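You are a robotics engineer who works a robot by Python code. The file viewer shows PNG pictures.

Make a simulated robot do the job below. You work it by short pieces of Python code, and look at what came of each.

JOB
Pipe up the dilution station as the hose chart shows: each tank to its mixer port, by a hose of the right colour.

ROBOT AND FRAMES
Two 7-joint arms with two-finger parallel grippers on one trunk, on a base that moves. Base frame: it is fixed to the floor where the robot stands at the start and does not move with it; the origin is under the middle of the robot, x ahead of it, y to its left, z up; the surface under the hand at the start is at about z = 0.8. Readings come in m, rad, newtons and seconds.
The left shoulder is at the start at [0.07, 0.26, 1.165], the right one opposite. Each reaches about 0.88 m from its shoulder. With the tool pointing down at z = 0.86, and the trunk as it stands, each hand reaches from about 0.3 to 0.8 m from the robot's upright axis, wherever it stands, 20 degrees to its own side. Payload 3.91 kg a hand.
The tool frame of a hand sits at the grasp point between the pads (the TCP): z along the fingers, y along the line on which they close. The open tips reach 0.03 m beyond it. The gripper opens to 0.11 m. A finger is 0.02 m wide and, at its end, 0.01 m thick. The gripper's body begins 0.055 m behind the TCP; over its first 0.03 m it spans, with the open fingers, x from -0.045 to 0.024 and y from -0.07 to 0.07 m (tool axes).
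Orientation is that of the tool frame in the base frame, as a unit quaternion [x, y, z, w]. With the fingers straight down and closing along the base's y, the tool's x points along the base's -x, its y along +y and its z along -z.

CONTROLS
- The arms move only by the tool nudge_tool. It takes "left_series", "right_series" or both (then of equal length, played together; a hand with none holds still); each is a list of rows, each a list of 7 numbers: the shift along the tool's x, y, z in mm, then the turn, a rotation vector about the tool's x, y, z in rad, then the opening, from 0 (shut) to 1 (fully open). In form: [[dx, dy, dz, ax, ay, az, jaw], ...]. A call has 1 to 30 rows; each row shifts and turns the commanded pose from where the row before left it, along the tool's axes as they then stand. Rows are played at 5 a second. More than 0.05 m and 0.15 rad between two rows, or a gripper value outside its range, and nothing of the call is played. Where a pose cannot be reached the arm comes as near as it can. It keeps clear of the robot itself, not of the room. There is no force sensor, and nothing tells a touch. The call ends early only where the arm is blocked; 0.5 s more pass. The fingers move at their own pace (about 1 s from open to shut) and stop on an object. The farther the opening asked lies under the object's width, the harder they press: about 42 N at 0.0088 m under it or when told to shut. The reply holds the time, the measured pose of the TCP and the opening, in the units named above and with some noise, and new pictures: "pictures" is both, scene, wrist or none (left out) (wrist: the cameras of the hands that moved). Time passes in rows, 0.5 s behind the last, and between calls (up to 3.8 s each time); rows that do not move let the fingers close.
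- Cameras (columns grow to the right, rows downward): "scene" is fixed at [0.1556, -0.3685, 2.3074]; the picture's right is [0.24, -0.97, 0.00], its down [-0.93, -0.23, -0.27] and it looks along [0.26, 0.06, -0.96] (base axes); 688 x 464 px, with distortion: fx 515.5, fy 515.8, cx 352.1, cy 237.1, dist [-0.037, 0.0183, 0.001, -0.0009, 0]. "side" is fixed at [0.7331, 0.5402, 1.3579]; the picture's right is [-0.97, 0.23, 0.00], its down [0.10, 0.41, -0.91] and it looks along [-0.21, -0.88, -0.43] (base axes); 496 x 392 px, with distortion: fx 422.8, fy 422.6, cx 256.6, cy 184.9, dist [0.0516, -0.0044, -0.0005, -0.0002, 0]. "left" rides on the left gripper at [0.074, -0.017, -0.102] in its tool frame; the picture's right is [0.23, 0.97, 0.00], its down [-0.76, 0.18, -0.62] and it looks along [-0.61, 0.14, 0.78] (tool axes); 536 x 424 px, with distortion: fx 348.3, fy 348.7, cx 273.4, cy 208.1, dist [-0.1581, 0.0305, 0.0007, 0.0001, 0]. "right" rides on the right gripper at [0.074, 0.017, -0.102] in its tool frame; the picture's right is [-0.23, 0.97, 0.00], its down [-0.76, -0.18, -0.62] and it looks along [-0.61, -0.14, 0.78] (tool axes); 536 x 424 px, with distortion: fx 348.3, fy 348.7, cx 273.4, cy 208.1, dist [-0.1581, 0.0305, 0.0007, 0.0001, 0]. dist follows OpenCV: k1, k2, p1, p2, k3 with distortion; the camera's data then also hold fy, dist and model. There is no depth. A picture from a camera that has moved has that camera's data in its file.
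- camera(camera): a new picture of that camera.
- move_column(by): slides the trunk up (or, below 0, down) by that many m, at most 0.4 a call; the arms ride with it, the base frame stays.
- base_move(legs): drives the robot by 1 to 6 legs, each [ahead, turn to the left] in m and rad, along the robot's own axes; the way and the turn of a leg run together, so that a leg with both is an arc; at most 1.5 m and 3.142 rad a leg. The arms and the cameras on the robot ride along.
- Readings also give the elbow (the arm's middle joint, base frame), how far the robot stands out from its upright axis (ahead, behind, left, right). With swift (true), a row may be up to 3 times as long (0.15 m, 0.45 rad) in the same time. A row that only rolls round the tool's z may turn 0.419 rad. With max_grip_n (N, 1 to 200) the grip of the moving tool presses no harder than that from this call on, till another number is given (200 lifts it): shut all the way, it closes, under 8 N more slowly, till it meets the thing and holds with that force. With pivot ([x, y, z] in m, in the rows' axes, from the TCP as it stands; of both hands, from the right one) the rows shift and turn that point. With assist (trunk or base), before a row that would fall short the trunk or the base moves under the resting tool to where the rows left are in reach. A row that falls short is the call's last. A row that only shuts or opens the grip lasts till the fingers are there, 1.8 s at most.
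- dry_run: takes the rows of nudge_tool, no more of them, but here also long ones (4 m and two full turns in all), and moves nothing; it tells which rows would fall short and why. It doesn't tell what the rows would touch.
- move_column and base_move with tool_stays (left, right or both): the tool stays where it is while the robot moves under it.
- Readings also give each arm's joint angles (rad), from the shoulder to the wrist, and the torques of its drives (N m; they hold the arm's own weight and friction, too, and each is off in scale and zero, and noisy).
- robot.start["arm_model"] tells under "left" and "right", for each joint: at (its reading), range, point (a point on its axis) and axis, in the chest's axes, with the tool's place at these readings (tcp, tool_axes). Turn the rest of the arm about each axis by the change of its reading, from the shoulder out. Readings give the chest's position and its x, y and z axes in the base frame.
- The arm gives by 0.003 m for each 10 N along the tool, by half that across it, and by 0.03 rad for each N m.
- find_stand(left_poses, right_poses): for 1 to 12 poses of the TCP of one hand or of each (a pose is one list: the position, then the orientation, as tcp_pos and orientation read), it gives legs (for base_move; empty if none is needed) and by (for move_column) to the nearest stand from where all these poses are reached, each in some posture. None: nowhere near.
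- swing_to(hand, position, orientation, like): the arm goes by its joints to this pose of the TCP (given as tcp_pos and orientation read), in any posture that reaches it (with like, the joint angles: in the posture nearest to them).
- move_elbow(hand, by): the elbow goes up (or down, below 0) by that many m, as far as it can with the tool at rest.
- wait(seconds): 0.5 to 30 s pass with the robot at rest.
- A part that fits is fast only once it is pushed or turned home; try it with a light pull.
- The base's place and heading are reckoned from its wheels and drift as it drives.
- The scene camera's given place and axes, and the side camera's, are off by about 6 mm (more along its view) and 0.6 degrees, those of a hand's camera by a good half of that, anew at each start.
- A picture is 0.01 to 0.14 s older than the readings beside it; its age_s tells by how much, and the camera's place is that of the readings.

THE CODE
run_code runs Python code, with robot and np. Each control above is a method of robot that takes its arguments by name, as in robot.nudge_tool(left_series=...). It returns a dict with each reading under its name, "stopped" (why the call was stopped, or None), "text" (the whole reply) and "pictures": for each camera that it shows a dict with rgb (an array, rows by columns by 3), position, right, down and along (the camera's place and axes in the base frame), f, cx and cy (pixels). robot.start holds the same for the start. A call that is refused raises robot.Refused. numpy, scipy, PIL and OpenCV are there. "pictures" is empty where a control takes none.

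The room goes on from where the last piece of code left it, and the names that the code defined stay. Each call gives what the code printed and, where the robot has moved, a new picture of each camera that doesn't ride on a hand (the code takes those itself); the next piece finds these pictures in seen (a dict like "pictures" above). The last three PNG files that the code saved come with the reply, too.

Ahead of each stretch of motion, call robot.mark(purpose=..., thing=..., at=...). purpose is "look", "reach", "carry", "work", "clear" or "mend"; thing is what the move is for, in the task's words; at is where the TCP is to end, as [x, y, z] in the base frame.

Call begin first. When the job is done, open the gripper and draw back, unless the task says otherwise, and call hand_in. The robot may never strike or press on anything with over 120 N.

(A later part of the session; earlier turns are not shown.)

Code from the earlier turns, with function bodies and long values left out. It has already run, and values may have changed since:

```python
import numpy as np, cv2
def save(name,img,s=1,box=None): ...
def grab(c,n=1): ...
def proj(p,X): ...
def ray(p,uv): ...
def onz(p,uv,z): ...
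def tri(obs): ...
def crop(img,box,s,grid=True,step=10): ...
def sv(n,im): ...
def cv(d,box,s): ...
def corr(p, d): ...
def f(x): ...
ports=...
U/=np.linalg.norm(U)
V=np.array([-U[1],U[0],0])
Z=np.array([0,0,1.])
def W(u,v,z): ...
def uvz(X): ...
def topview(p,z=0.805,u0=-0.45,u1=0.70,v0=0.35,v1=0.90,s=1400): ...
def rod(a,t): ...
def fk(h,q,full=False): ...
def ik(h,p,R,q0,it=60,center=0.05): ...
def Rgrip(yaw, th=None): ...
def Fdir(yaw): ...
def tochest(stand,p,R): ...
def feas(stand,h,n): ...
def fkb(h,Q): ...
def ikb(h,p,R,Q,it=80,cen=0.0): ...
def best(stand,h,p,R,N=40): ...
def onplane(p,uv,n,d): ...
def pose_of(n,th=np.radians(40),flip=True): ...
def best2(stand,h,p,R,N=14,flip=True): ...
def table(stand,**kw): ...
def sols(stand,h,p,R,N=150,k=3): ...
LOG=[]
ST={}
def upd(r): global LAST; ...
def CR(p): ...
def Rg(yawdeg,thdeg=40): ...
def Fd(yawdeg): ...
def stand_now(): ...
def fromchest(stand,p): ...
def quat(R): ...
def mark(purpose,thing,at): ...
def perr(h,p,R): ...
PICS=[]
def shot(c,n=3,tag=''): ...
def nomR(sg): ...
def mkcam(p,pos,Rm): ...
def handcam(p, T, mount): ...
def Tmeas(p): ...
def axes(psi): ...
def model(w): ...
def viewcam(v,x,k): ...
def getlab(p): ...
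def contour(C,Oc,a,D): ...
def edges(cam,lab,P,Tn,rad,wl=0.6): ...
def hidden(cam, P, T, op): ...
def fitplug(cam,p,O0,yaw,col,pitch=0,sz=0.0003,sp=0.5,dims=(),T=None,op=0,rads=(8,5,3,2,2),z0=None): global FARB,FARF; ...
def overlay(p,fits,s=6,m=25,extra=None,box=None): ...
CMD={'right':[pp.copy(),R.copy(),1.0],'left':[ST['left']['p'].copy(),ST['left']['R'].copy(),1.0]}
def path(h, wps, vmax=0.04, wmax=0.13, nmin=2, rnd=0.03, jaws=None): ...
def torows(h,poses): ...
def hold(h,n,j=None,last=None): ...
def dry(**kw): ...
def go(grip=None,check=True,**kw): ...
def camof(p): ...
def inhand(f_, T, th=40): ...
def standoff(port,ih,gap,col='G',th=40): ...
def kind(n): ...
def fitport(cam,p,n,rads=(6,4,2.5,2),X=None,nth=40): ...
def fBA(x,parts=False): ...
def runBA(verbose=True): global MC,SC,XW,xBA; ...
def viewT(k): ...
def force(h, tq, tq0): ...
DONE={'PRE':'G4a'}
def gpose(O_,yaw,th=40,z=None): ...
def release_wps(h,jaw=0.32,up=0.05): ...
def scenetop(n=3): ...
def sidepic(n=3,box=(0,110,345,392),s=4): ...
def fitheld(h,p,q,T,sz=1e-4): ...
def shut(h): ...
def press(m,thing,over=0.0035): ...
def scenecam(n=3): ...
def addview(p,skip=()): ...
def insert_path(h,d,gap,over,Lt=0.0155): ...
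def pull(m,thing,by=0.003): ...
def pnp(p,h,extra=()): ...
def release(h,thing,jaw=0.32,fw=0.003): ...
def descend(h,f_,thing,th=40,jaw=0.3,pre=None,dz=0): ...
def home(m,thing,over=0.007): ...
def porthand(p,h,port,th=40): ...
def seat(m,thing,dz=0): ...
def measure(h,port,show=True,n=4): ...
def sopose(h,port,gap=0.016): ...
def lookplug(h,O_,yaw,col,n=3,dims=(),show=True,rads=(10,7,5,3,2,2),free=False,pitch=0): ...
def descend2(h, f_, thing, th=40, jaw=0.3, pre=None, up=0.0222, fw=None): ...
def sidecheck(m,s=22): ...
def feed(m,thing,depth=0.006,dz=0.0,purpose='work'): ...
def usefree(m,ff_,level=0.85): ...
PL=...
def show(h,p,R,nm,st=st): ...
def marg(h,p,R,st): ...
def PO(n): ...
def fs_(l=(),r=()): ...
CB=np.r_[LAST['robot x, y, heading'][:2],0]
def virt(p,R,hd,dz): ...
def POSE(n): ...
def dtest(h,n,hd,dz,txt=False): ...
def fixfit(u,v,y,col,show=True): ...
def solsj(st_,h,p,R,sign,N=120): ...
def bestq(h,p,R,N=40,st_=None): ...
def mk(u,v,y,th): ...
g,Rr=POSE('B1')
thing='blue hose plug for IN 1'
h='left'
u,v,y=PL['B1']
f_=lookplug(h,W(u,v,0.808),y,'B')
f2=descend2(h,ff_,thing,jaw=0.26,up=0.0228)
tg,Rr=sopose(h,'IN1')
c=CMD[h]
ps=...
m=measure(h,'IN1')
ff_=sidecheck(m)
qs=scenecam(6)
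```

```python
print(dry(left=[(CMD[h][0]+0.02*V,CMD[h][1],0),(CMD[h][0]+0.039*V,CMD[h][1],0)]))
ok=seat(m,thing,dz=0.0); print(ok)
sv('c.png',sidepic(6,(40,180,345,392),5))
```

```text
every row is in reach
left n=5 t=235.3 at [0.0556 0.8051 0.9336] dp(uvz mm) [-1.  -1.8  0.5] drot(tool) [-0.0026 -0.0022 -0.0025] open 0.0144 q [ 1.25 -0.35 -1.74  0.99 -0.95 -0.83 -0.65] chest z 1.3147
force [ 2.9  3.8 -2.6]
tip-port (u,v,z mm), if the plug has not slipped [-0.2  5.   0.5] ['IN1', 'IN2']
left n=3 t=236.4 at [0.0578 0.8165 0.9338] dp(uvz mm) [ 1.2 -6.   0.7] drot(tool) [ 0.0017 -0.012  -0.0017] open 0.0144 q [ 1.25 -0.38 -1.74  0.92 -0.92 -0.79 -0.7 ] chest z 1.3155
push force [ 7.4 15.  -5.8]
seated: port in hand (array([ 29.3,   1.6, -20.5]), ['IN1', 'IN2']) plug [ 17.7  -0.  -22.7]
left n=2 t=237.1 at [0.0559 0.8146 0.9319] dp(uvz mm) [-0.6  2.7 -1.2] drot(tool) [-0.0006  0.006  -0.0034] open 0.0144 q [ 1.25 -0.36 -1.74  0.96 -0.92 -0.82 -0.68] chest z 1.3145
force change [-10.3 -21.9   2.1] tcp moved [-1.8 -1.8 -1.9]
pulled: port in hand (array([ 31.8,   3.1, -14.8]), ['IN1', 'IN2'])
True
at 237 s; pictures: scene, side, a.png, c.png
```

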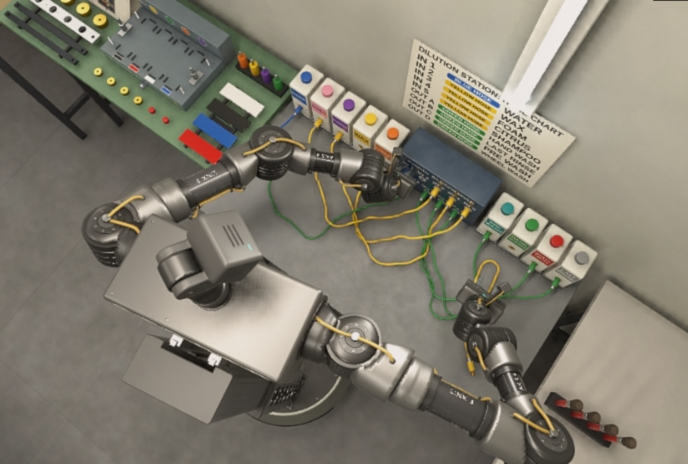

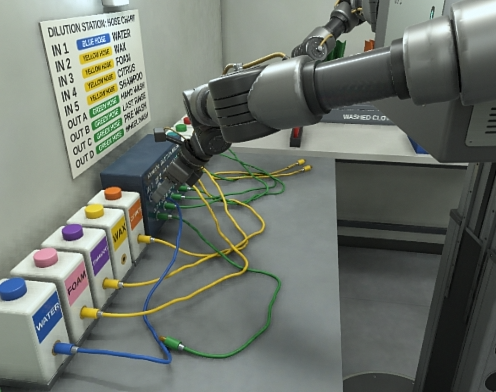

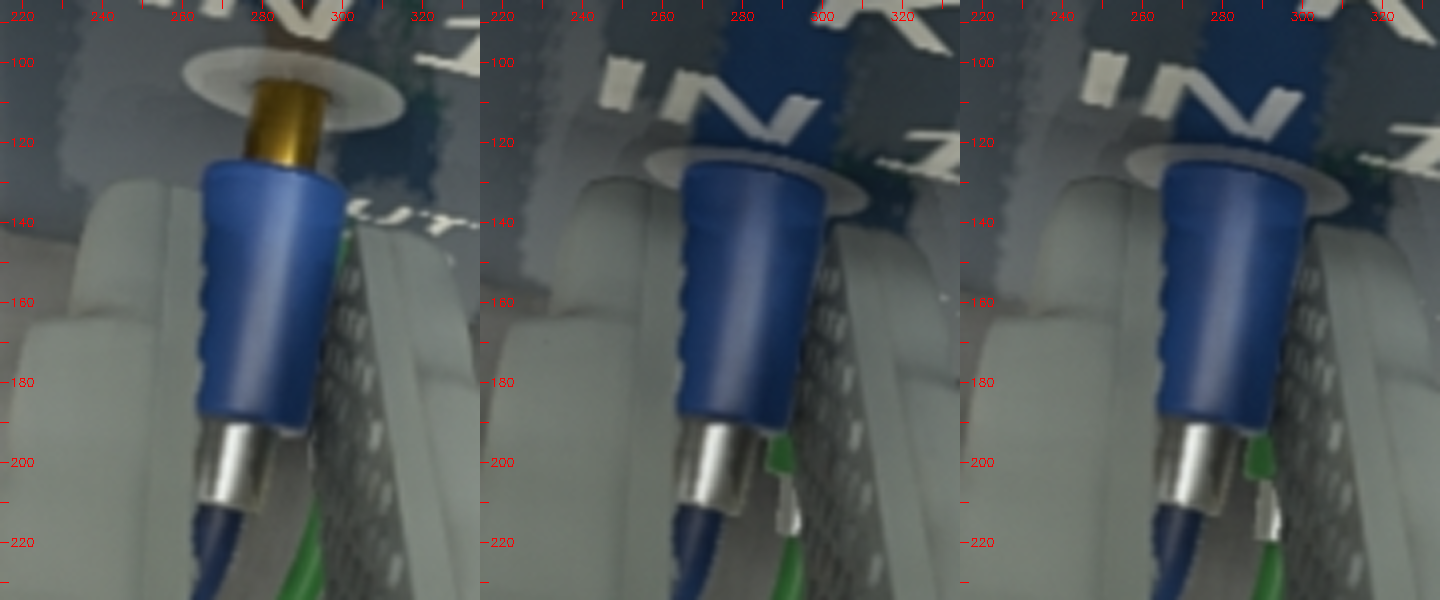

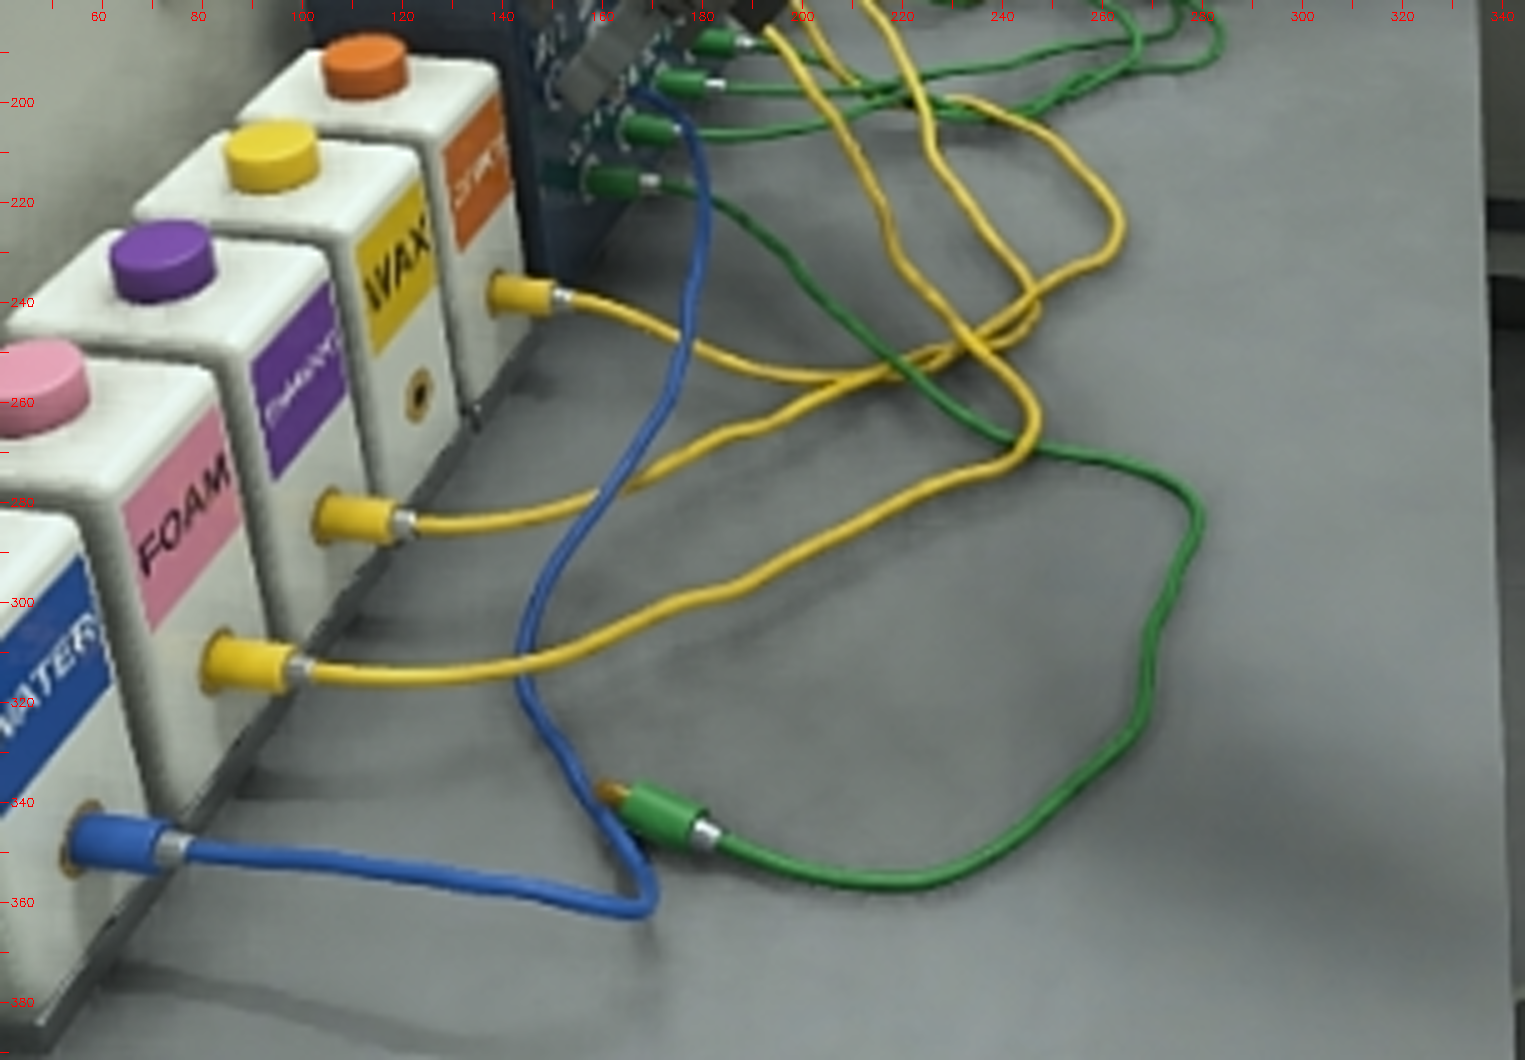

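```python
DONE['IN1']='B1'
pS=grab('side',8); qS=dict(SC['side']); qS['rgb']=pS['rgb']; qS.pop('lab',None)
O0=np.array(onz(qS,np.array([172.5,342.5]),0.808)).reshape(-1); b=fitplug(qS,qS,O0,-20,'G',rads=(4,3,2,2)); print(uvz(O0),uvz(b['O']),b['yaw'])
PL['G1a']=(uvz(b['O'])[0],uvz(b['O'])[1],b['yaw'])
st=stand_now()
for hd in (20,25,30,35,40):
    s_=(st[0],st[1],np.radians(hd),1.315); o={}
    for n in ('G1a','HAND','Y4a','WAX','IN2'):
        q_,m_=bestq('right',*POSE(n),N=60,st_=s_); o[n]=(round(m_,2),None if q_ is None else round(q_[1],2))
    print(hd,o)
```

```text
[-0.2701  0.6898  0.808 ] [-0.271   0.6896  0.808 ] -15.062508692957012
20 {'G1a': (0.05, np.float64(-0.35)), 'HAND': (0.8, np.float64(1.33)), 'Y4a': (0.15, np.float64(1.27)), 'WAX': (0.62, np.float64(0.22)), 'IN2': (0.51, np.float64(0.42))}
25 {'G1a': (0.17, np.float64(-0.24)), 'HAND': (0.77, np.float64(1.52)), 'Y4a': (0.49, np.float64(0.16)), 'WAX': (0.56, np.float64(0.3)), 'IN2': (0.47, np.float64(0.38))}
30 {'G1a': (0.27, np.float64(-0.13)), 'HAND': (0.76, np.float64(1.6)), 'Y4a': (0.48, np.float64(0.22)), 'WAX': (0.51, np.float64(0.38)), 'IN2': (0.42, np.float64(0.28))}
35 {'G1a': (0.23, np.float64(-0.03)), 'HAND': (0.77, np.float64(1.65)), 'Y4a': (0.52, np.float64(1.49)), 'WAX': (0.45, np.float64(0.45)), 'IN2': (0.35, np.float64(0.29))}
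40 {'G1a': (0.17, np.float64(0.06)), 'HAND': (0.79, np.float64(1.66)), 'Y4a': (0.7, np.float64(1.51)), 'WAX': (0.43, np.float64(0.58)), 'IN2': (0.3, np.float64(0.52))}
at 237 s; pictures: none, as the robot has not moved
```

```python
c=CMD['left']
for w in ([(W(-0.10,0.68,1.02),Rg(0,35),0.3),(W(-0.45,0.43,1.08),Rg(0,10),0.3)],[(W(-0.10,0.68,1.02),Rg(-10,35),0.3),(W(-0.45,0.45,1.08),Rg(-20,15),0.3)]):
    psl=path('left',[(c[0]+0.04*Z-0.03*V,c[1],0.28)]+w,vmax=0.042,rnd=0.04); print(len(psl),dry(left=psl)[:200])
    print(np.round(bestq('left',*w[-1][:2])[0],2))
for hd in (18,20,22):
    g,Rr=POSE('G1a'); ws=[(W(0.1,0.70,0.985),Rg(10),0.3),(W(-0.15,0.66,0.94),Rg(-5),0.3),(g+0.06*Z,Rr,0.3),(g,Rr,0.3)]
    print(hd,dry(right=[virt(a,b_,hd,0)+(j,) for a,b_,j in ws])[:220])
```

```text
18 left hand would fall short: row 12, 13, 14, 15, 16, 17, 18 (row 12: joint 3, 4 at its end (1 is at the shoulder); short by 0.018 m and 0.017 rad; the last pose is in reach with the trunk moved by 0.1 
Traceback (most recent call last):
  File "code123", line 4, in <module>
    print(np.round(bestq('left',*w[-1][:2])[0],2))
          ~~~~~~~~^^^^^^^^^^^^^^^^^^^^^^^^^^^^^^^
TypeError: unsupported operand type(s) for *: 'NoneType' and 'float'
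at 237 s; pictures: scene, side
```

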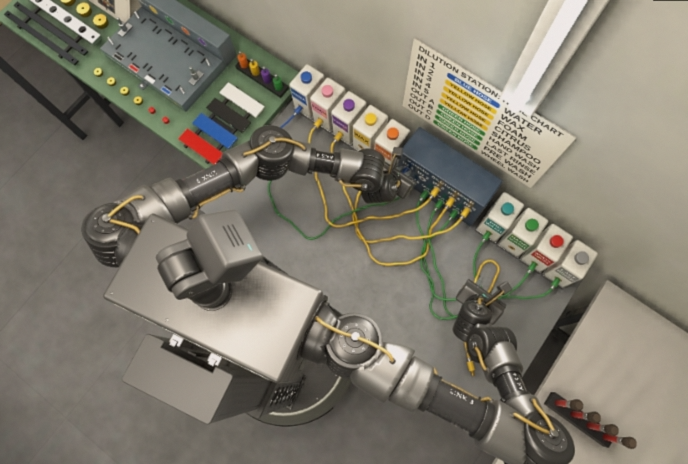

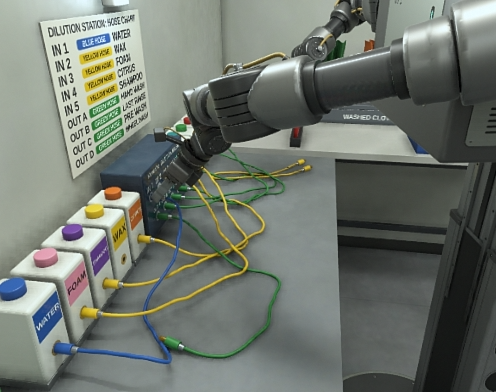

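```python
c=CMD['left']
for w in ([(W(-0.10,0.69,1.01),Rg(-5,35),0.3),(W(-0.42,0.56,1.02),Rg(-20,15),0.3)],[(W(-0.10,0.69,1.01),Rg(-5,35),0.3),(W(-0.42,0.60,1.02),Rg(-20,20),0.3)]):
    psl=path('left',[(c[0]+0.04*Z-0.03*V,c[1],0.28)]+w,vmax=0.042,rnd=0.04); print(len(psl),dry(left=psl)[:200])
    q_,m_=bestq('left',*w[-1][:2]); print(q_,m_)
for hd in (18,20,22):
    g,Rr=POSE('G1a'); ws=[(W(0.1,0.70,0.985),Rg(10),0.3),(W(-0.15,0.66,0.94),Rg(-5),0.3),(g+0.06*Z,Rr,0.3),(g,Rr,0.3)]
    print(hd,dry(right=[virt(a,b_,hd,0)+(j,) for a,b_,j in ws])[:220])
```

```text
16 every row is in reach
[ 1.6464  1.0895 -1.8333  2.2576 -1.1757 -0.2408 -1.0059] 0.25566451161479264
16 every row is in reach
[ 1.5697  1.0757 -1.7468  2.1593 -1.1117 -0.2653 -1.1042] 0.35393903753170175
18 right hand would fall short: row 1, 2, 3, 4 (row 1: joint 3, 4 at its end (1 is at the shoulder); short by 0.074 m and 0.052 rad; another posture of the arm reaches the last pose; with assist the robot looks for a place 
20 right hand would fall short: row 1, 2, 3, 4 (row 1: joint 3, 4 at its end (1 is at the shoulder); short by 0.07 m and 0.087 rad; another posture of the arm reaches the last pose; with assist the robot looks for a place f
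22 right hand would fall short: row 1, 2, 3, 4 (row 1: joint 4 at its end (1 is at the shoulder); short by 0.07 m and 0.105 rad; another posture of the arm reaches the last pose; with assist the robot looks for a place from
at 237 s; pictures: scene, side
```

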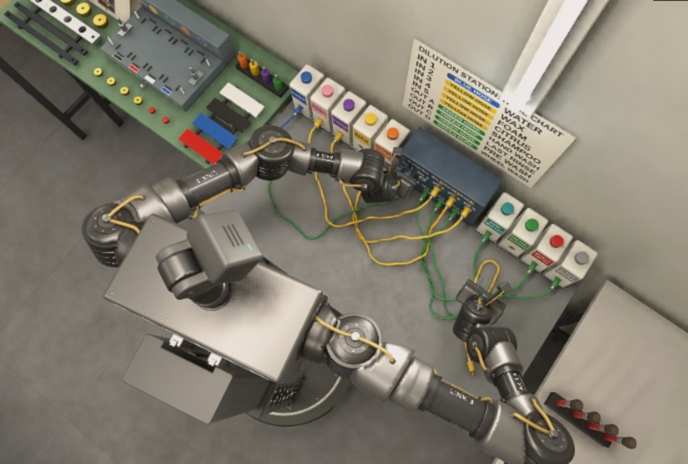

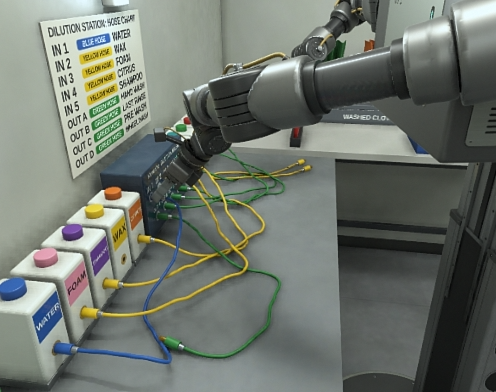

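```python
def seq(items):
    return [virt(p_,R_,hd,dz)+(0.3,) for p_,R_,hd,dz in items]
def ride(p_,R_,dh):
    Rz=rod(Z,np.radians(dh)); return CB+Rz@(p_-CB),Rz@R_
gA,RA=POSE('G1a'); sH=XW['HAND']-0.061*V+0.023*Z; gY,RY=POSE('Y4a'); sW=XW['WAX']-0.061*V+0.023*Z
for dz in (0,0.1):
  for hd in (18,21):
    for back in (0,1):
        h2=0 if back else hd
        it=[(W(0.12,0.77,0.985),Rg(15),hd,dz),(W(-0.15,0.70,0.94),Rg(0),hd,dz),(gA+0.06*Z,RA,hd,dz),(gA,RA,hd,dz),(W(-0.24,0.60,0.89),Rg(10),hd,dz),(W(-0.2,0.53,0.88),Rg(25),hd,dz)]
        it+=[(W(0.0,0.54,0.88),Rg(10,35),h2,dz),(W(0.2,0.56,0.89),Rg(0,30),h2,dz),(W(0.38,0.65,0.91),Rg(-10),h2,dz),(sH,Rg(0),h2,dz),(sH+0.04*V,Rg(0),h2,dz)]
        print(dz,hd,back,dry(right=seq(it))[:200])
```

```text
0 18 0 right hand would fall short: row 2, 3, 4, 5, 6, 7, 8, 9, 10, 11 (row 2: the arm would meet the other arm; short by 0.145 m and 0.14 rad; another posture of the arm reaches the last pose; with assist t
0 18 1 right hand would fall short: row 2, 3, 4, 5, 6, 7, 8, 9 (row 2: the arm would meet the other arm; short by 0.145 m and 0.14 rad; another posture of the arm reaches the last pose; with assist the robot
0 21 0 right hand would fall short: row 2, 3, 4, 5, 6, 7, 8, 9, 10, 11 (row 2: the arm would meet the other arm; short by 0.118 m and 0.105 rad; another posture of the arm reaches the last pose; with assist 
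0 21 1 right hand would fall short: row 2, 3, 4, 5, 6, 7, 8, 9, 10 (row 2: the arm would meet the other arm; short by 0.118 m and 0.105 rad; another posture of the arm reaches the last pose; with assist the 
0.1 18 0 right hand would fall short: row 4, 9, 10, 11 (row 4: the arm would meet the robot's body; short by 0.02 m and 0.0 rad; another posture of the arm reaches the last pose; with assist the robot looks fo
0.1 18 1 right hand would fall short: row 4, 9, 10, 11 (row 4: the arm would meet the robot's body; short by 0.02 m and 0.0 rad; another posture of the arm reaches the last pose; with assist the robot looks fo
0.1 21 0 right hand would fall short: row 9, 10, 11 (row 9: joint 3, 5 at its end (1 is at the shoulder); short by 0.059 m and 0.07 rad; another posture of the arm reaches the last pose; with assist the robot 
0.1 21 1 right hand would fall short: row 9, 10, 11 (row 9: joint 3, 5 at its end (1 is at the shoulder); short by 0.162 m and 0.192 rad; another posture of the arm reaches the last pose; with assist the robot
at 237 s; pictures: scene, side
```

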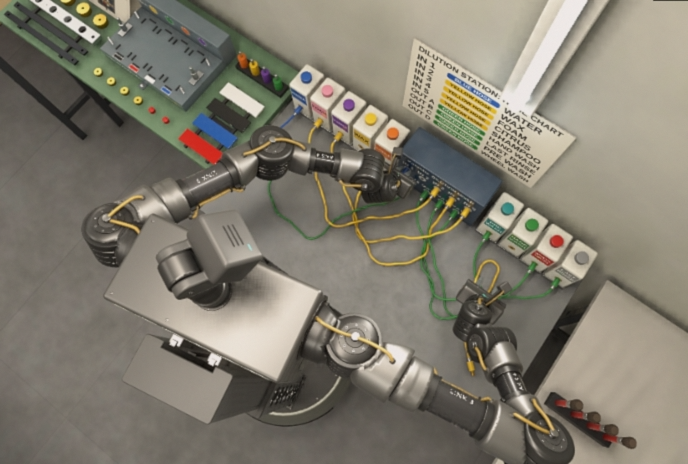

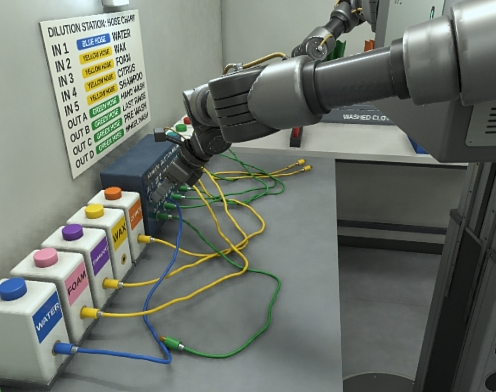

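```python
release('left',thing,jaw=0.28,fw=0.0025)
c=CMD['left']; w=[(W(-0.10,0.69,1.01),Rg(-5,35),0.5),(W(-0.42,0.56,1.02),Rg(-20,15),1.0)]
mark('clear',thing,w[-1][0])
go(left=path('left',[(c[0]+0.04*Z-0.03*V,c[1],0.28)]+w,vmax=0.042,rnd=0.04)); print('elbow',uvz(np.array(LAST['left_elbow'])))
qs=scenecam(8); sv('b.png',topview(qs,z=0.806))
a=fitplug(qs,qs,W(-0.271,0.69,0.808),-15,'G',rads=(3,2,2)); print(uvz(a['O']),a['yaw'])
sv('c.png',sidepic(6,(40,130,345,392),5))
```

```text
left n=2 t=237.6 at [0.0561 0.8139 0.9323] dp(uvz mm) [-0.4 -0.6 -0.8] drot(tool) [ 0.0003 -0.0006 -0.0035] open 0.0306 q [ 1.25 -0.36 -1.74  0.95 -0.92 -0.81 -0.68] chest z 1.3147
left n=16 t=241.2 at [-0.4205  0.5599  1.0202] dp(uvz mm) [-0.5 -0.1  0.2] drot(tool) [ 0.0009 -0.0042 -0.0024] open 0.1095 q [ 1.74  1.08 -1.97  2.26 -1.11 -0.24 -1.  ] chest z 1.3153
elbow [-0.6235  0.3547  1.3351]
[-0.272   0.6886  0.808 ] -16.60657543090988
at 241 s; pictures: scene, side, b.png, c.png
```

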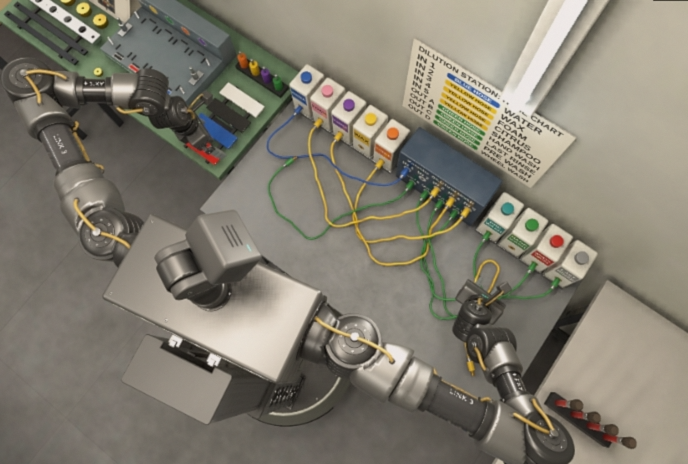

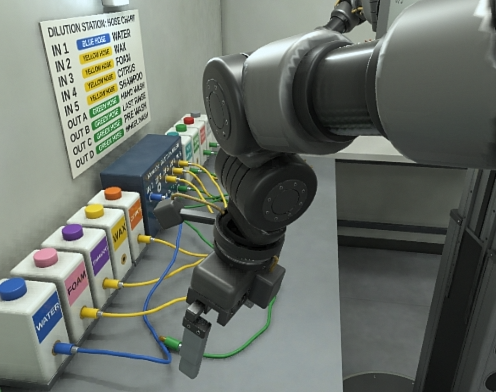

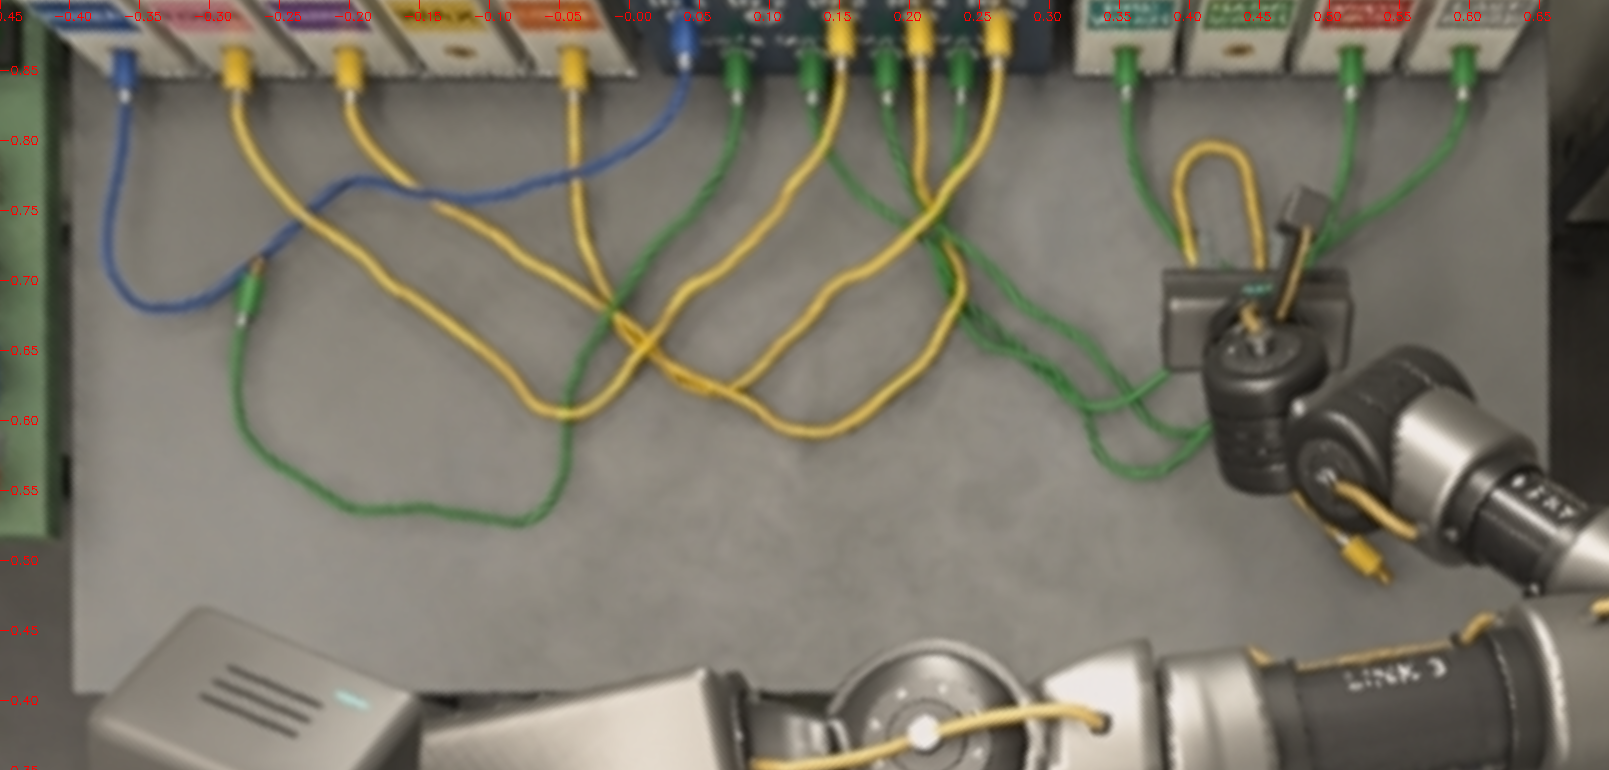

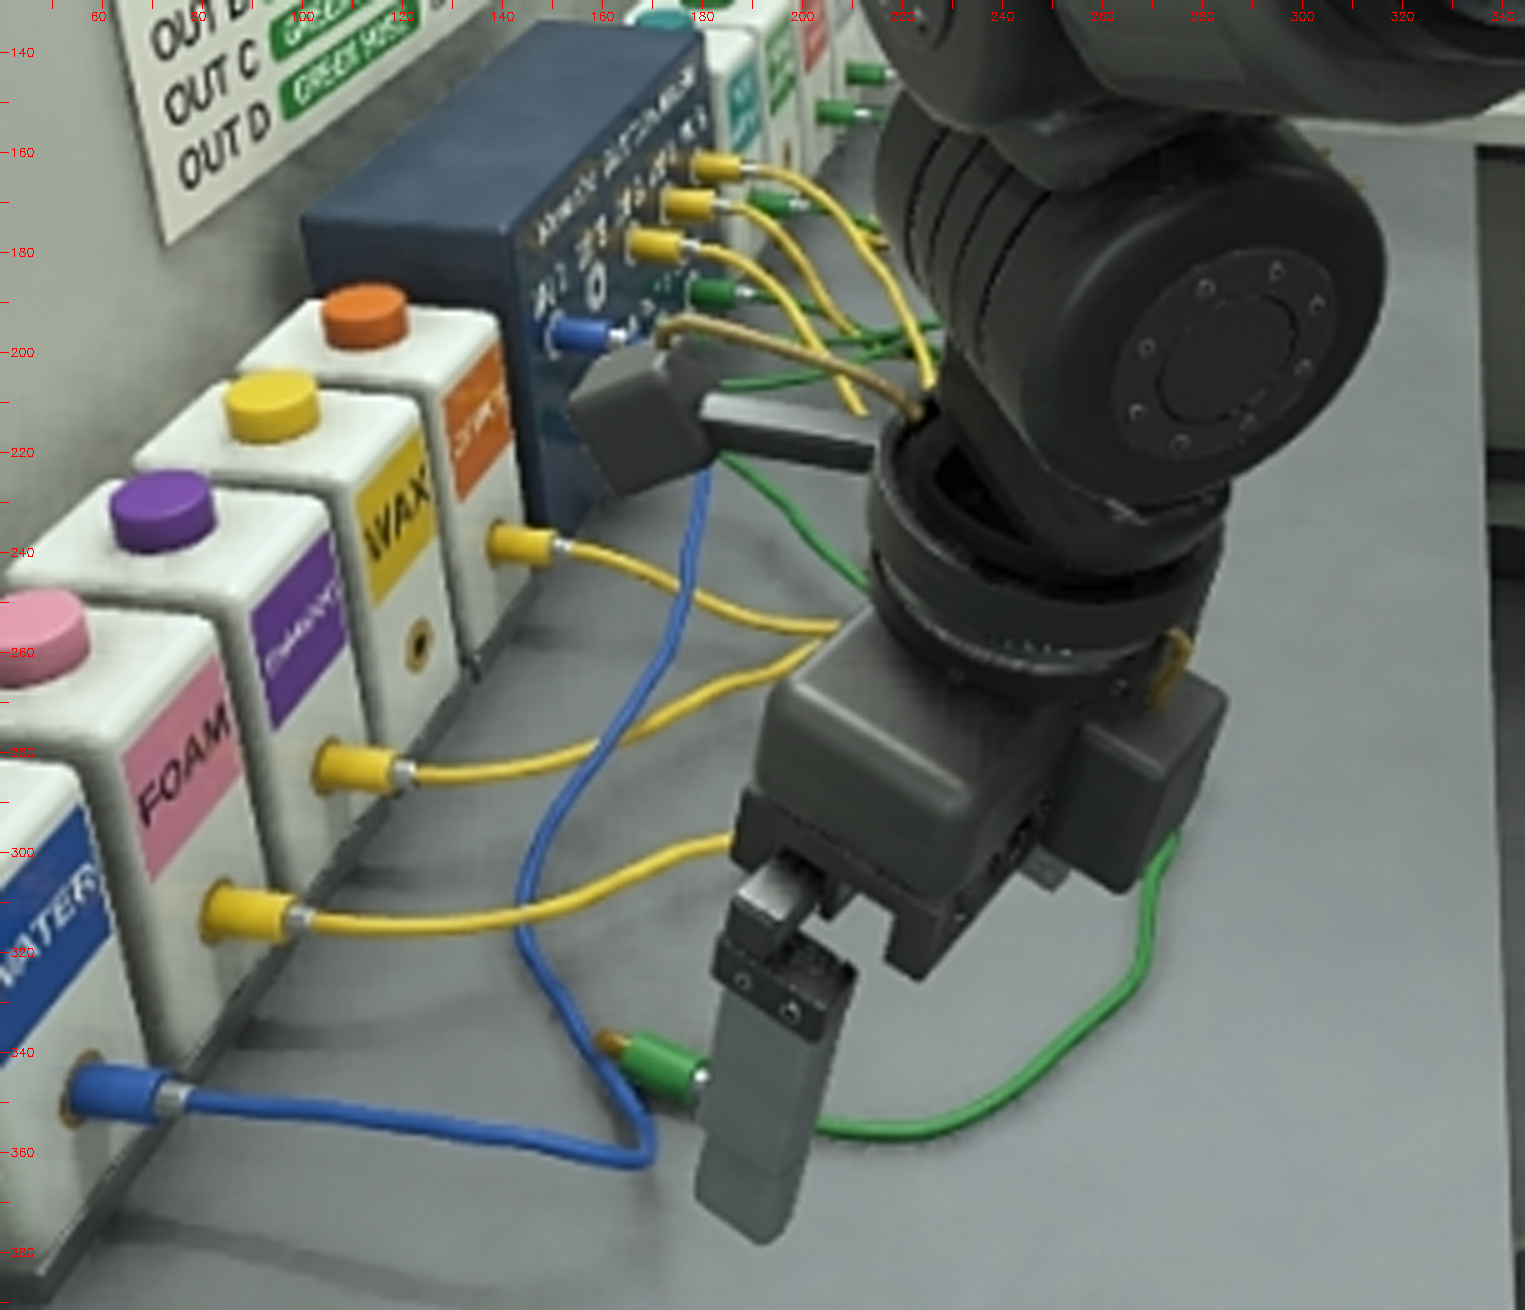

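```python
PL['G1a']=(-0.2716,0.689,-16); gA,RA=POSE('G1a')
import re
def short(t): 
    return 'ok' if 'every row' in t else re.sub(r'; (another|the last|no clear|with assist).*','',t.replace('right hand would fall short: ',''))[:130]
for dz in (0,0.05,0.1):
  for hd in (18,22,26):
    it=[(W(0.12,0.77,0.985),Rg(15),hd,dz),(W(-0.15,0.70,0.94),Rg(0),hd,dz),(gA+0.06*Z,RA,hd,dz),(gA-0.02*Fd(-16),RA,hd,dz),(gA,RA,hd,dz),(W(-0.24,0.60,0.89),Rg(10),hd,dz)]
    print(dz,hd,short(dry(right=seq(it))))
```

```text
0 18 row 3, 4, 5, 6 (row 3: joint 2, 5 at its end (1 is at the shoulder); short by 0.025 m and 0.052 rad
0 22 row 2, 4, 5 (row 2: joint 3, 5 at its end (1 is at the shoulder); short by 0.234 m and 0.227 rad
0 26 row 2, 3 (row 2: joint 3, 4, 5 at its end (1 is at the shoulder); short by 0.26 m and 0.227 rad
0.05 18 row 3, 4, 5, 6 (row 3: the arm would meet the robot's body; short by 0.018 m and 0.035 rad
0.05 22 row 4, 5 (row 4: the arm would meet the robot's body; short by 0.061 m and 0.0 rad
0.05 26 row 2, 3, 4 (row 2: the arm can't take that pose from this posture; short by 0.255 m and 0.227 rad
0.1 18 row 4, 5 (row 4: the arm would meet the robot's body; short by 0.037 m and 0.0 rad
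0.1 22 ok
0.1 26 ok
at 241 s; pictures: scene, side
```

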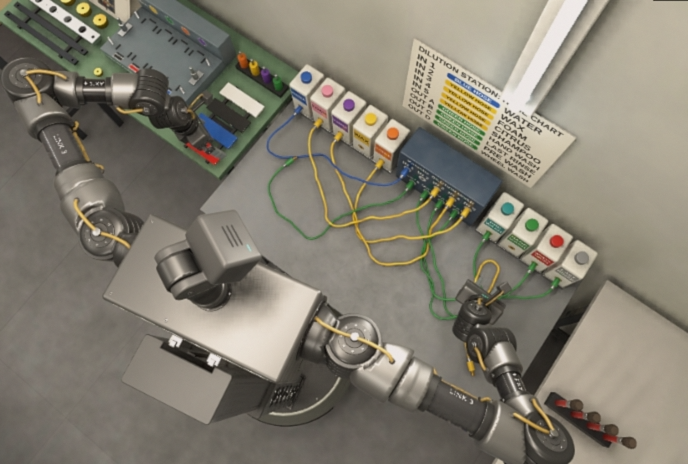

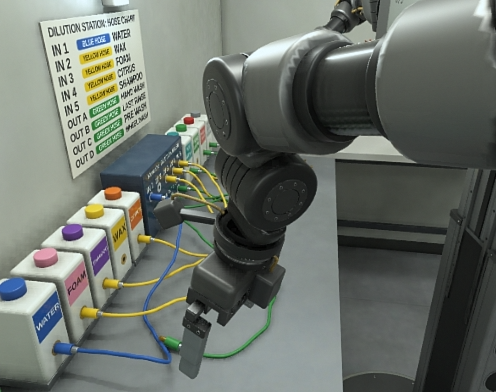

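```python
dz=0.1; hd=24
pre=[(W(0.12,0.77,0.985),Rg(15),hd,dz),(W(-0.15,0.70,0.94),Rg(0),hd,dz),(gA+0.06*Z,RA,hd,dz),(gA,RA,hd,dz),(W(-0.24,0.62,0.90),Rg(10),hd,dz)]
for h2 in (24,0):
  for v_ in (0.58,0.63):
    for y_,th_ in ((0,40),(0,20),(30,25),(60,30),(-30,20)):
        it=pre+[(W(-0.05,v_,0.93),Rg(y_,th_),h2,dz),(W(0.15,v_,0.93),Rg(y_,th_),h2,dz),(W(0.33,v_+0.04,0.93),Rg(y_/2,(th_+40)/2),h2,dz),(W(0.42,0.73,0.895),Rg(0),h2,dz),(sH+0.04*V,Rg(0),h2,dz)]
        print(h2,v_,y_,th_,short(dry(right=seq(it))))
```

```text
24 0.58 0 40 row 7, 8, 9, 10 (row 7: the arm would meet the robot's body; short by 0.166 m and 0.0 rad
24 0.58 0 20 row 8, 9, 10 (row 8: joint 3, 5 at its end (1 is at the shoulder); short by 0.071 m and 0.052 rad
24 0.58 30 25 row 8, 9, 10 (row 8: joint 3, 5 at its end (1 is at the shoulder); short by 0.135 m and 0.209 rad
24 0.58 60 30 ok
24 0.58 -30 20 row 8, 9, 10 (row 8: joint 5 at its end (1 is at the shoulder); short by 0.066 m and 0.122 rad
24 0.63 0 40 row 7, 8, 9, 10 (row 7: the arm would meet the robot's body; short by 0.055 m and 0.0 rad
24 0.63 0 20 row 8, 9, 10 (row 8: joint 7 at its end (1 is at the shoulder); short by 0.169 m and 0.175 rad
24 0.63 30 25 row 7 (row 7: the arm would meet the robot's body; short by 0.105 m and 0.0 rad
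24 0.63 60 30 ok
24 0.63 -30 20 row 8 (row 8: the arm would meet the robot's body; short by 0.081 m and 0.14 rad
0 0.58 0 40 row 8, 9, 10 (row 8: joint 3, 5 at its end (1 is at the shoulder); short by 0.048 m and 0.0 rad
0 0.58 0 20 row 8, 9, 10 (row 8: the arm would meet the robot's body; short by 0.09 m and 0.07 rad
0 0.58 30 25 row 7, 8, 9, 10 (row 7: the arm would meet the robot's body; short by 0.041 m and 0.0 rad
0 0.58 60 30 ok
0 0.58 -30 20 ok
0 0.63 0 40 row 8, 9, 10 (row 8: joint 3 at its end (1 is at the shoulder); short by 0.112 m and 0.0 rad
0 0.63 0 20 row 8 (row 8: the arm would meet the robot's body; short by 0.072 m and 0.052 rad
0 0.63 30 25 row 7, 8, 9 (row 7: the arm would meet the robot's body; short by 0.055 m and 0.0 rad
0 0.63 60 30 ok
0 0.63 -30 20 ok
at 241 s; pictures: scene, side
```

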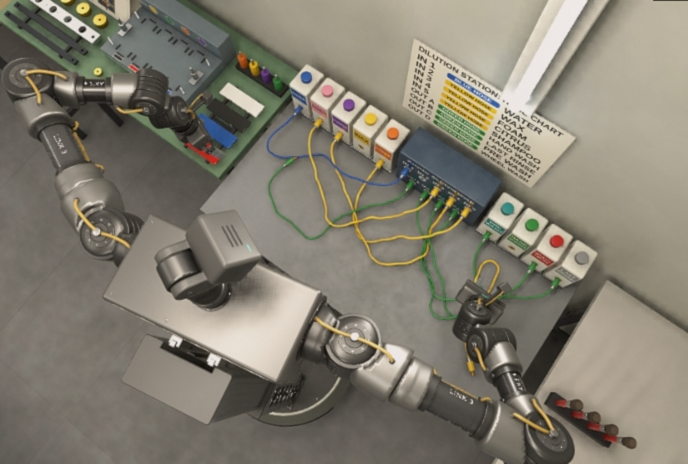

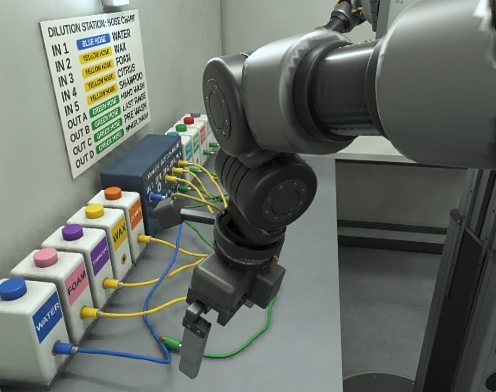

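```python
s_=(st[0],st[1],np.radians(11.5+24),1.415); np.set_printoptions(precision=2,suppress=True,linewidth=220)
print('Y4a-',solsj(s_,'right',gY,RY,-1),'Y4a+',solsj(s_,'right',gY,RY,1))
s0=(st[0],st[1],np.radians(11.5),1.415); print('at 11.5: Y4a-',solsj(s0,'right',gY,RY,-1),'Y4a+',solsj(s0,'right',gY,RY,1))
np.set_printoptions(precision=4,suppress=True,linewidth=200)
sI=XW['IN2']-0.061*V+0.023*Z
for hd in (24,0):
    a0=[(sH+0.05*Z,Rg(0),hd,dz)]
    minus=a0+[(W(0.48,0.64,0.94),Rg(-70),hd,dz),(gY+0.06*Z,RY,hd,dz),(gY,RY,hd,dz)]
    plus=a0+[(W(0.45,0.68,0.95),Rg(80,30),hd,dz),(W(0.49,0.56,0.93),Rg(160,30),hd,dz),(gY+0.06*Z,RY,hd,dz),(gY,RY,hd,dz)]
    print(hd,'minus',short(dry(right=seq(minus)))); print(hd,'plus',short(dry(right=seq(plus))))
    tail=[(W(0.0,0.48,0.88),Rg(80),hd,dz),(W(-0.24,0.50,0.88),Rg(75),hd,dz),(W(-0.15,0.70,0.92),Rg(15),hd,dz),(sW,Rg(0),hd,dz),(sW+0.04*V,Rg(0),hd,dz),(sI,Rg(0),hd,dz),(sI+0.04*V,Rg(0),hd,dz)]
    print(hd,'minus drag',short(dry(right=seq(minus+[(W(0.48,0.50,0.93),Rg(-80,25),hd,dz),(W(0.40,0.50,0.94),Rg(0,10),hd,dz),(W(0.22,0.48,0.92),Rg(75,30),hd,dz)]+tail))))
    print(hd,'plus drag',short(dry(right=seq(plus+[(W(0.46,0.45,0.87),Rg(180),hd,dz),(W(0.25,0.45,0.87),Rg(110),hd,dz)]+tail))))
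```

```text
Y4a- (array([-0.59,  0.22,  0.69,  1.53,  0.25, -1.68, -1.08]), 0.33) Y4a+ (array([ 0.17,  1.24, -1.61,  1.46, -0.85, -0.24,  1.62]), 0.61)
at 11.5: Y4a- (array([-0.25,  0.44,  0.17,  1.49, -0.01, -1.83, -0.78]), 0.17) Y4a+ (array([0.96, 0.01, 2.22, 1.46, 0.56, 0.1 , 2.72]), 0.28)
24 minus ok
24 plus row 3, 4, 5 (row 3: joint 7 at its end (1 is at the shoulder); short by 0.063 m and 0.681 rad
24 minus drag ok
24 plus drag row 3, 4, 5, 6, 7, 8 (row 3: joint 7 at its end (1 is at the shoulder); short by 0.063 m and 0.681 rad
0 minus ok
0 plus row 3, 4, 5 (row 3: joint 3, 7 at its end (1 is at the shoulder); short by 0.079 m and 0.855 rad
0 minus drag ok
0 plus drag row 3, 4, 5, 6, 7 (row 3: joint 3, 7 at its end (1 is at the shoulder); short by 0.079 m and 0.855 rad
at 241 s; pictures: scene, side
```

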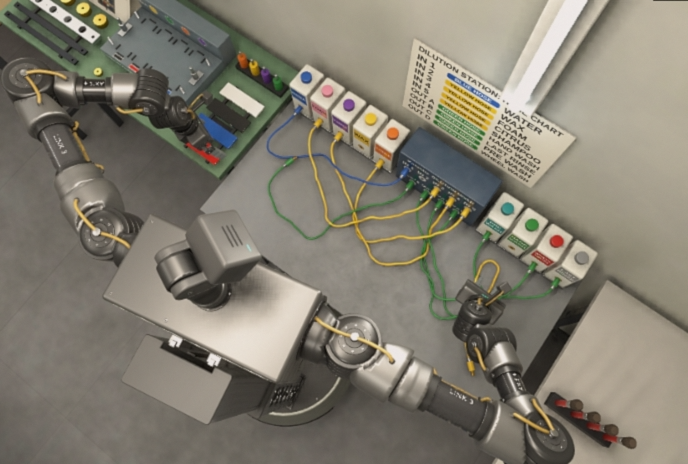

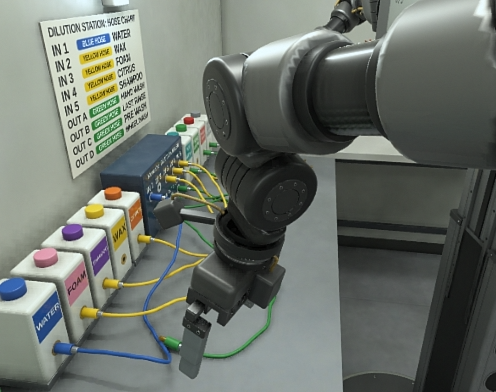

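```python
thing='green hose plug for HAND WASH'; mark('reach',thing,gA)
z0=np.mean([l_['chest position'][2] for l_ in LOG[-4:] if 'chest position' in l_])
r=upd(robot.move_column(by=0.10)); print(r['clock'],r['chest position'],z0)
for k in CMD: CMD[k][0]=CMD[k][0]+0.10*Z; print(k,perr(k,*CMD[k][:2]))
cbs=np.mean([l_['robot x, y, heading'][:2] for l_ in LOG[-20:] if 'robot x, y, heading' in l_],0); cb=np.r_[cbs,0]
r=upd(robot.base_move(legs=[[0.0,float(np.radians(24))]])); print(r['clock'],r['robot x, y, heading'])
Rz2=rod(Z,np.radians(24))
for k in CMD:
    CMD[k]=[cb+Rz2@(CMD[k][0]-cb),Rz2@CMD[k][1],CMD[k][2]]; print(k,uvz(ST[k]['p']),perr(k,*CMD[k][:2]))
CB=cb
pT=shot('right',4,'after turn'); q,T=camof(pT)
pf=[g_ for g_ in (fitport(q,pT,n_) for n_ in ports if n_ not in DONE) if g_]
print([(g_['n'],np.round(g_['d'],1).tolist(),round(float(g_['good']),2),round(float(g_['score']))) for g_ in pf]); print('T-cmd',np.round(uvz(T[0]-CMD['right'][0])*1e3,1))
sv('a.png',overlay(pT,pf,3,box=(0,0,536,310)))
```

```text
243.2 [0.1914, -0.078, 1.4128] 1.315
right dp(uvz mm) [-0.1  1.2 -0.5] drot(tool) [ 0.0058  0.0066 -0.0015]
left dp(uvz mm) [-1.4 -1.4 -0.1] drot(tool) [ 0.0009 -0.0042 -0.0024]
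245.0 [0.1894, -0.0786, 0.228]
right [0.2031 0.7901 1.0852] dp(uvz mm) [ 5.5 -2.7  0.2] drot(tool) [-0.0008  0.0061  0.0055]
left [-0.5264  0.3616  1.1223] dp(uvz mm) [2.7 1.8 2.3] drot(tool) [ 0.0026 -0.0023  0.0027]
[('WAX', [2.2, 1.1, 18.7], 0.53, 8), ('IN2', [2.5, -3.6, 12.4], 0.95, 18)]
T-cmd [ 5.7 -2.4 -1.3]
at 245 s; pictures: scene, side, a.png
```

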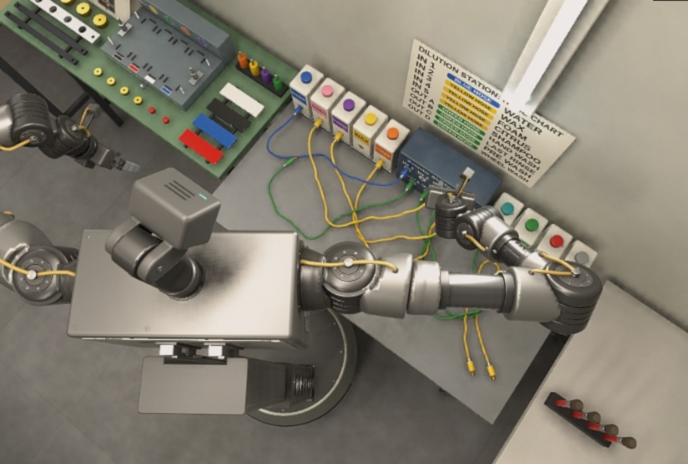

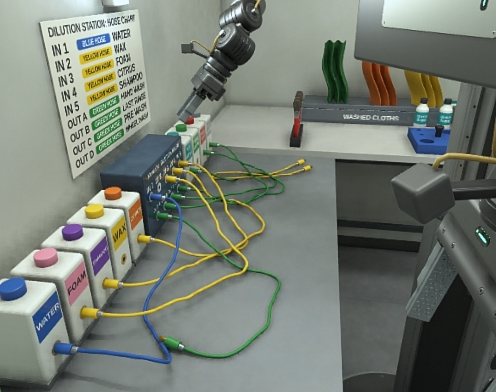

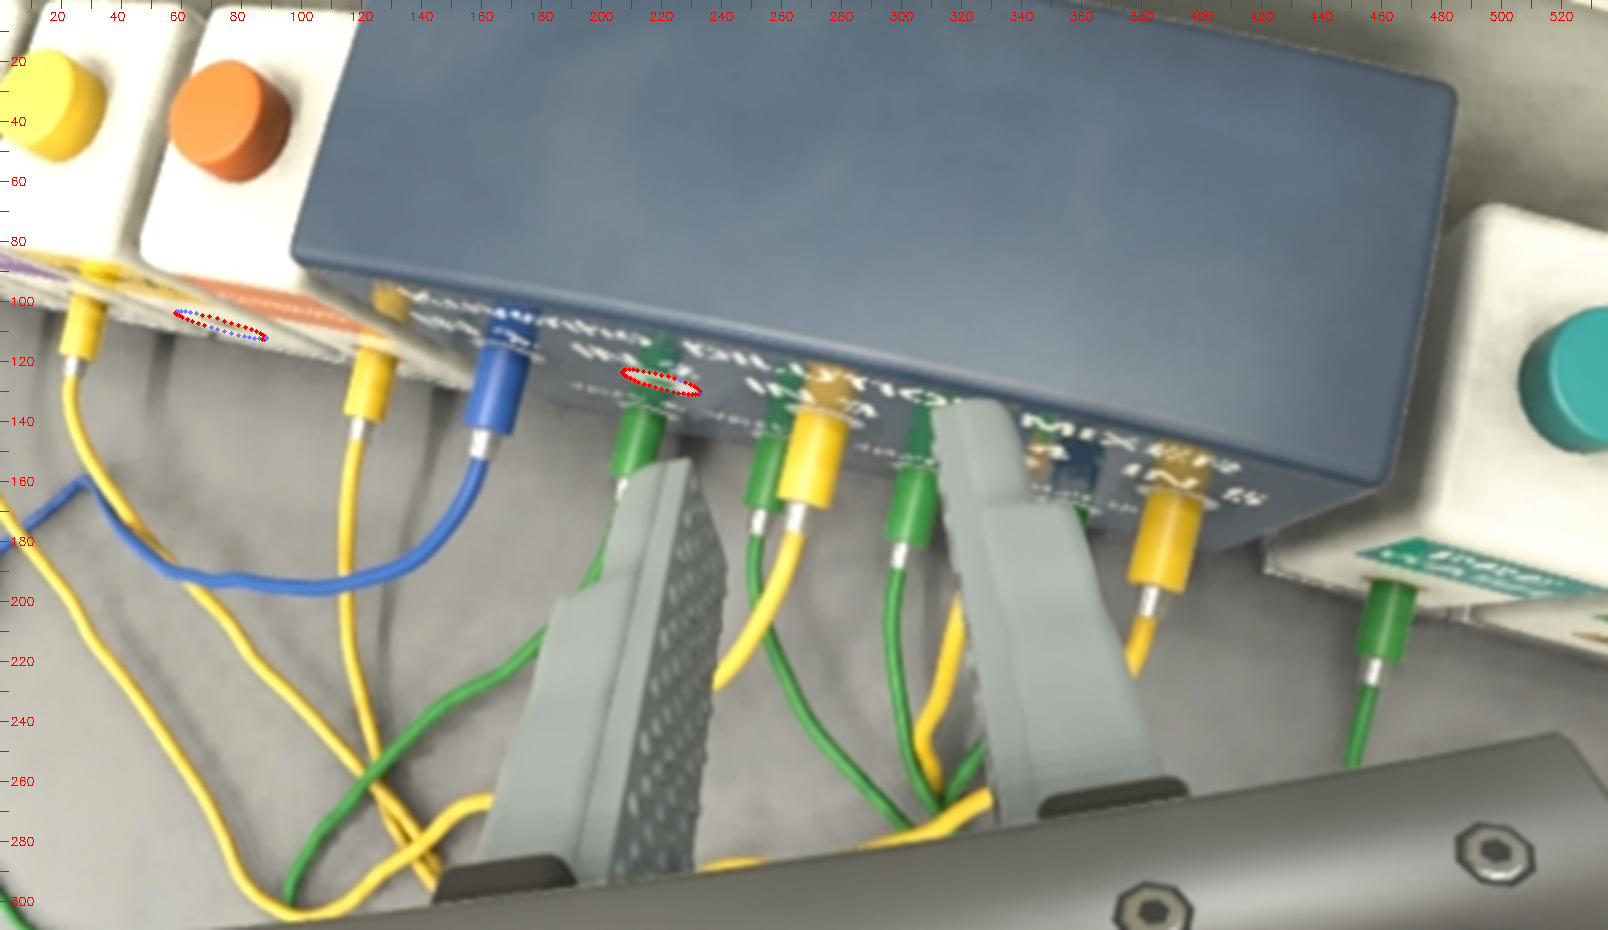

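```python
def seatedres(p,names,off=np.zeros(3)):
    q,T=camof(p); out={}
    for n_ in names:
        O_=XW[n_]-0.0128*V; col=DONE[n_][0]
        a=fitplug(q,p,O_+off,0,col,T=T,op=p['open'],sz=0.0001,sp=0.1,rads=(4,3,2,2)); out[n_]=np.r_[np.round(uvz(a['O']-O_)*1e3,1),round(a['yaw'],1),round(a['rms'],2)]
    return out
old=[p_ for p_ in PICS if p_.get('tag')=='after turn'][0]
for k_,v_ in seatedres(old,['CITRUS','OUTB','OUTC','IN4','IN5']).items(): print('old',k_,v_)
rs_=seatedres(pT,['SHAMPOO','CITRUS','IN1','OUTA','IN3','OUTC','IN5','PRE'],0.0025*U)
for k_,v_ in rs_.items(): print('new',k_,v_)
```

```text
old CITRUS [ 1.4   0.9   0.   -0.1   0.22]
old OUTB [ 0.8  -0.9  -0.    2.    0.27]
old OUTC [ 1.   -0.8  -0.    0.6   0.13]
old IN4 [ 1.1  -1.2   0.   -0.1   0.36]
old IN5 [ 0.5  -1.2   0.   -0.3   0.21]
new SHAMPOO [2.8  1.3  0.   1.8  0.22]
new CITRUS [3.1  0.4  0.   1.   0.14]
new IN1 [ 3.4  -0.9  -0.   -0.5   0.24]
new OUTA [ 3.   -1.1  -0.   -0.9   0.16]
new IN3 [ 3.4  -1.4   0.   -0.2   0.15]
new OUTC [ 3.4  -1.2  -0.    1.9   0.15]
new IN5 [ 3.5 -1.8 -0.   0.8  0.2]
new PRE [ 3.8  -1.6   0.   -0.9   0.18]
at 245 s; pictures: none, as the robot has not moved
```

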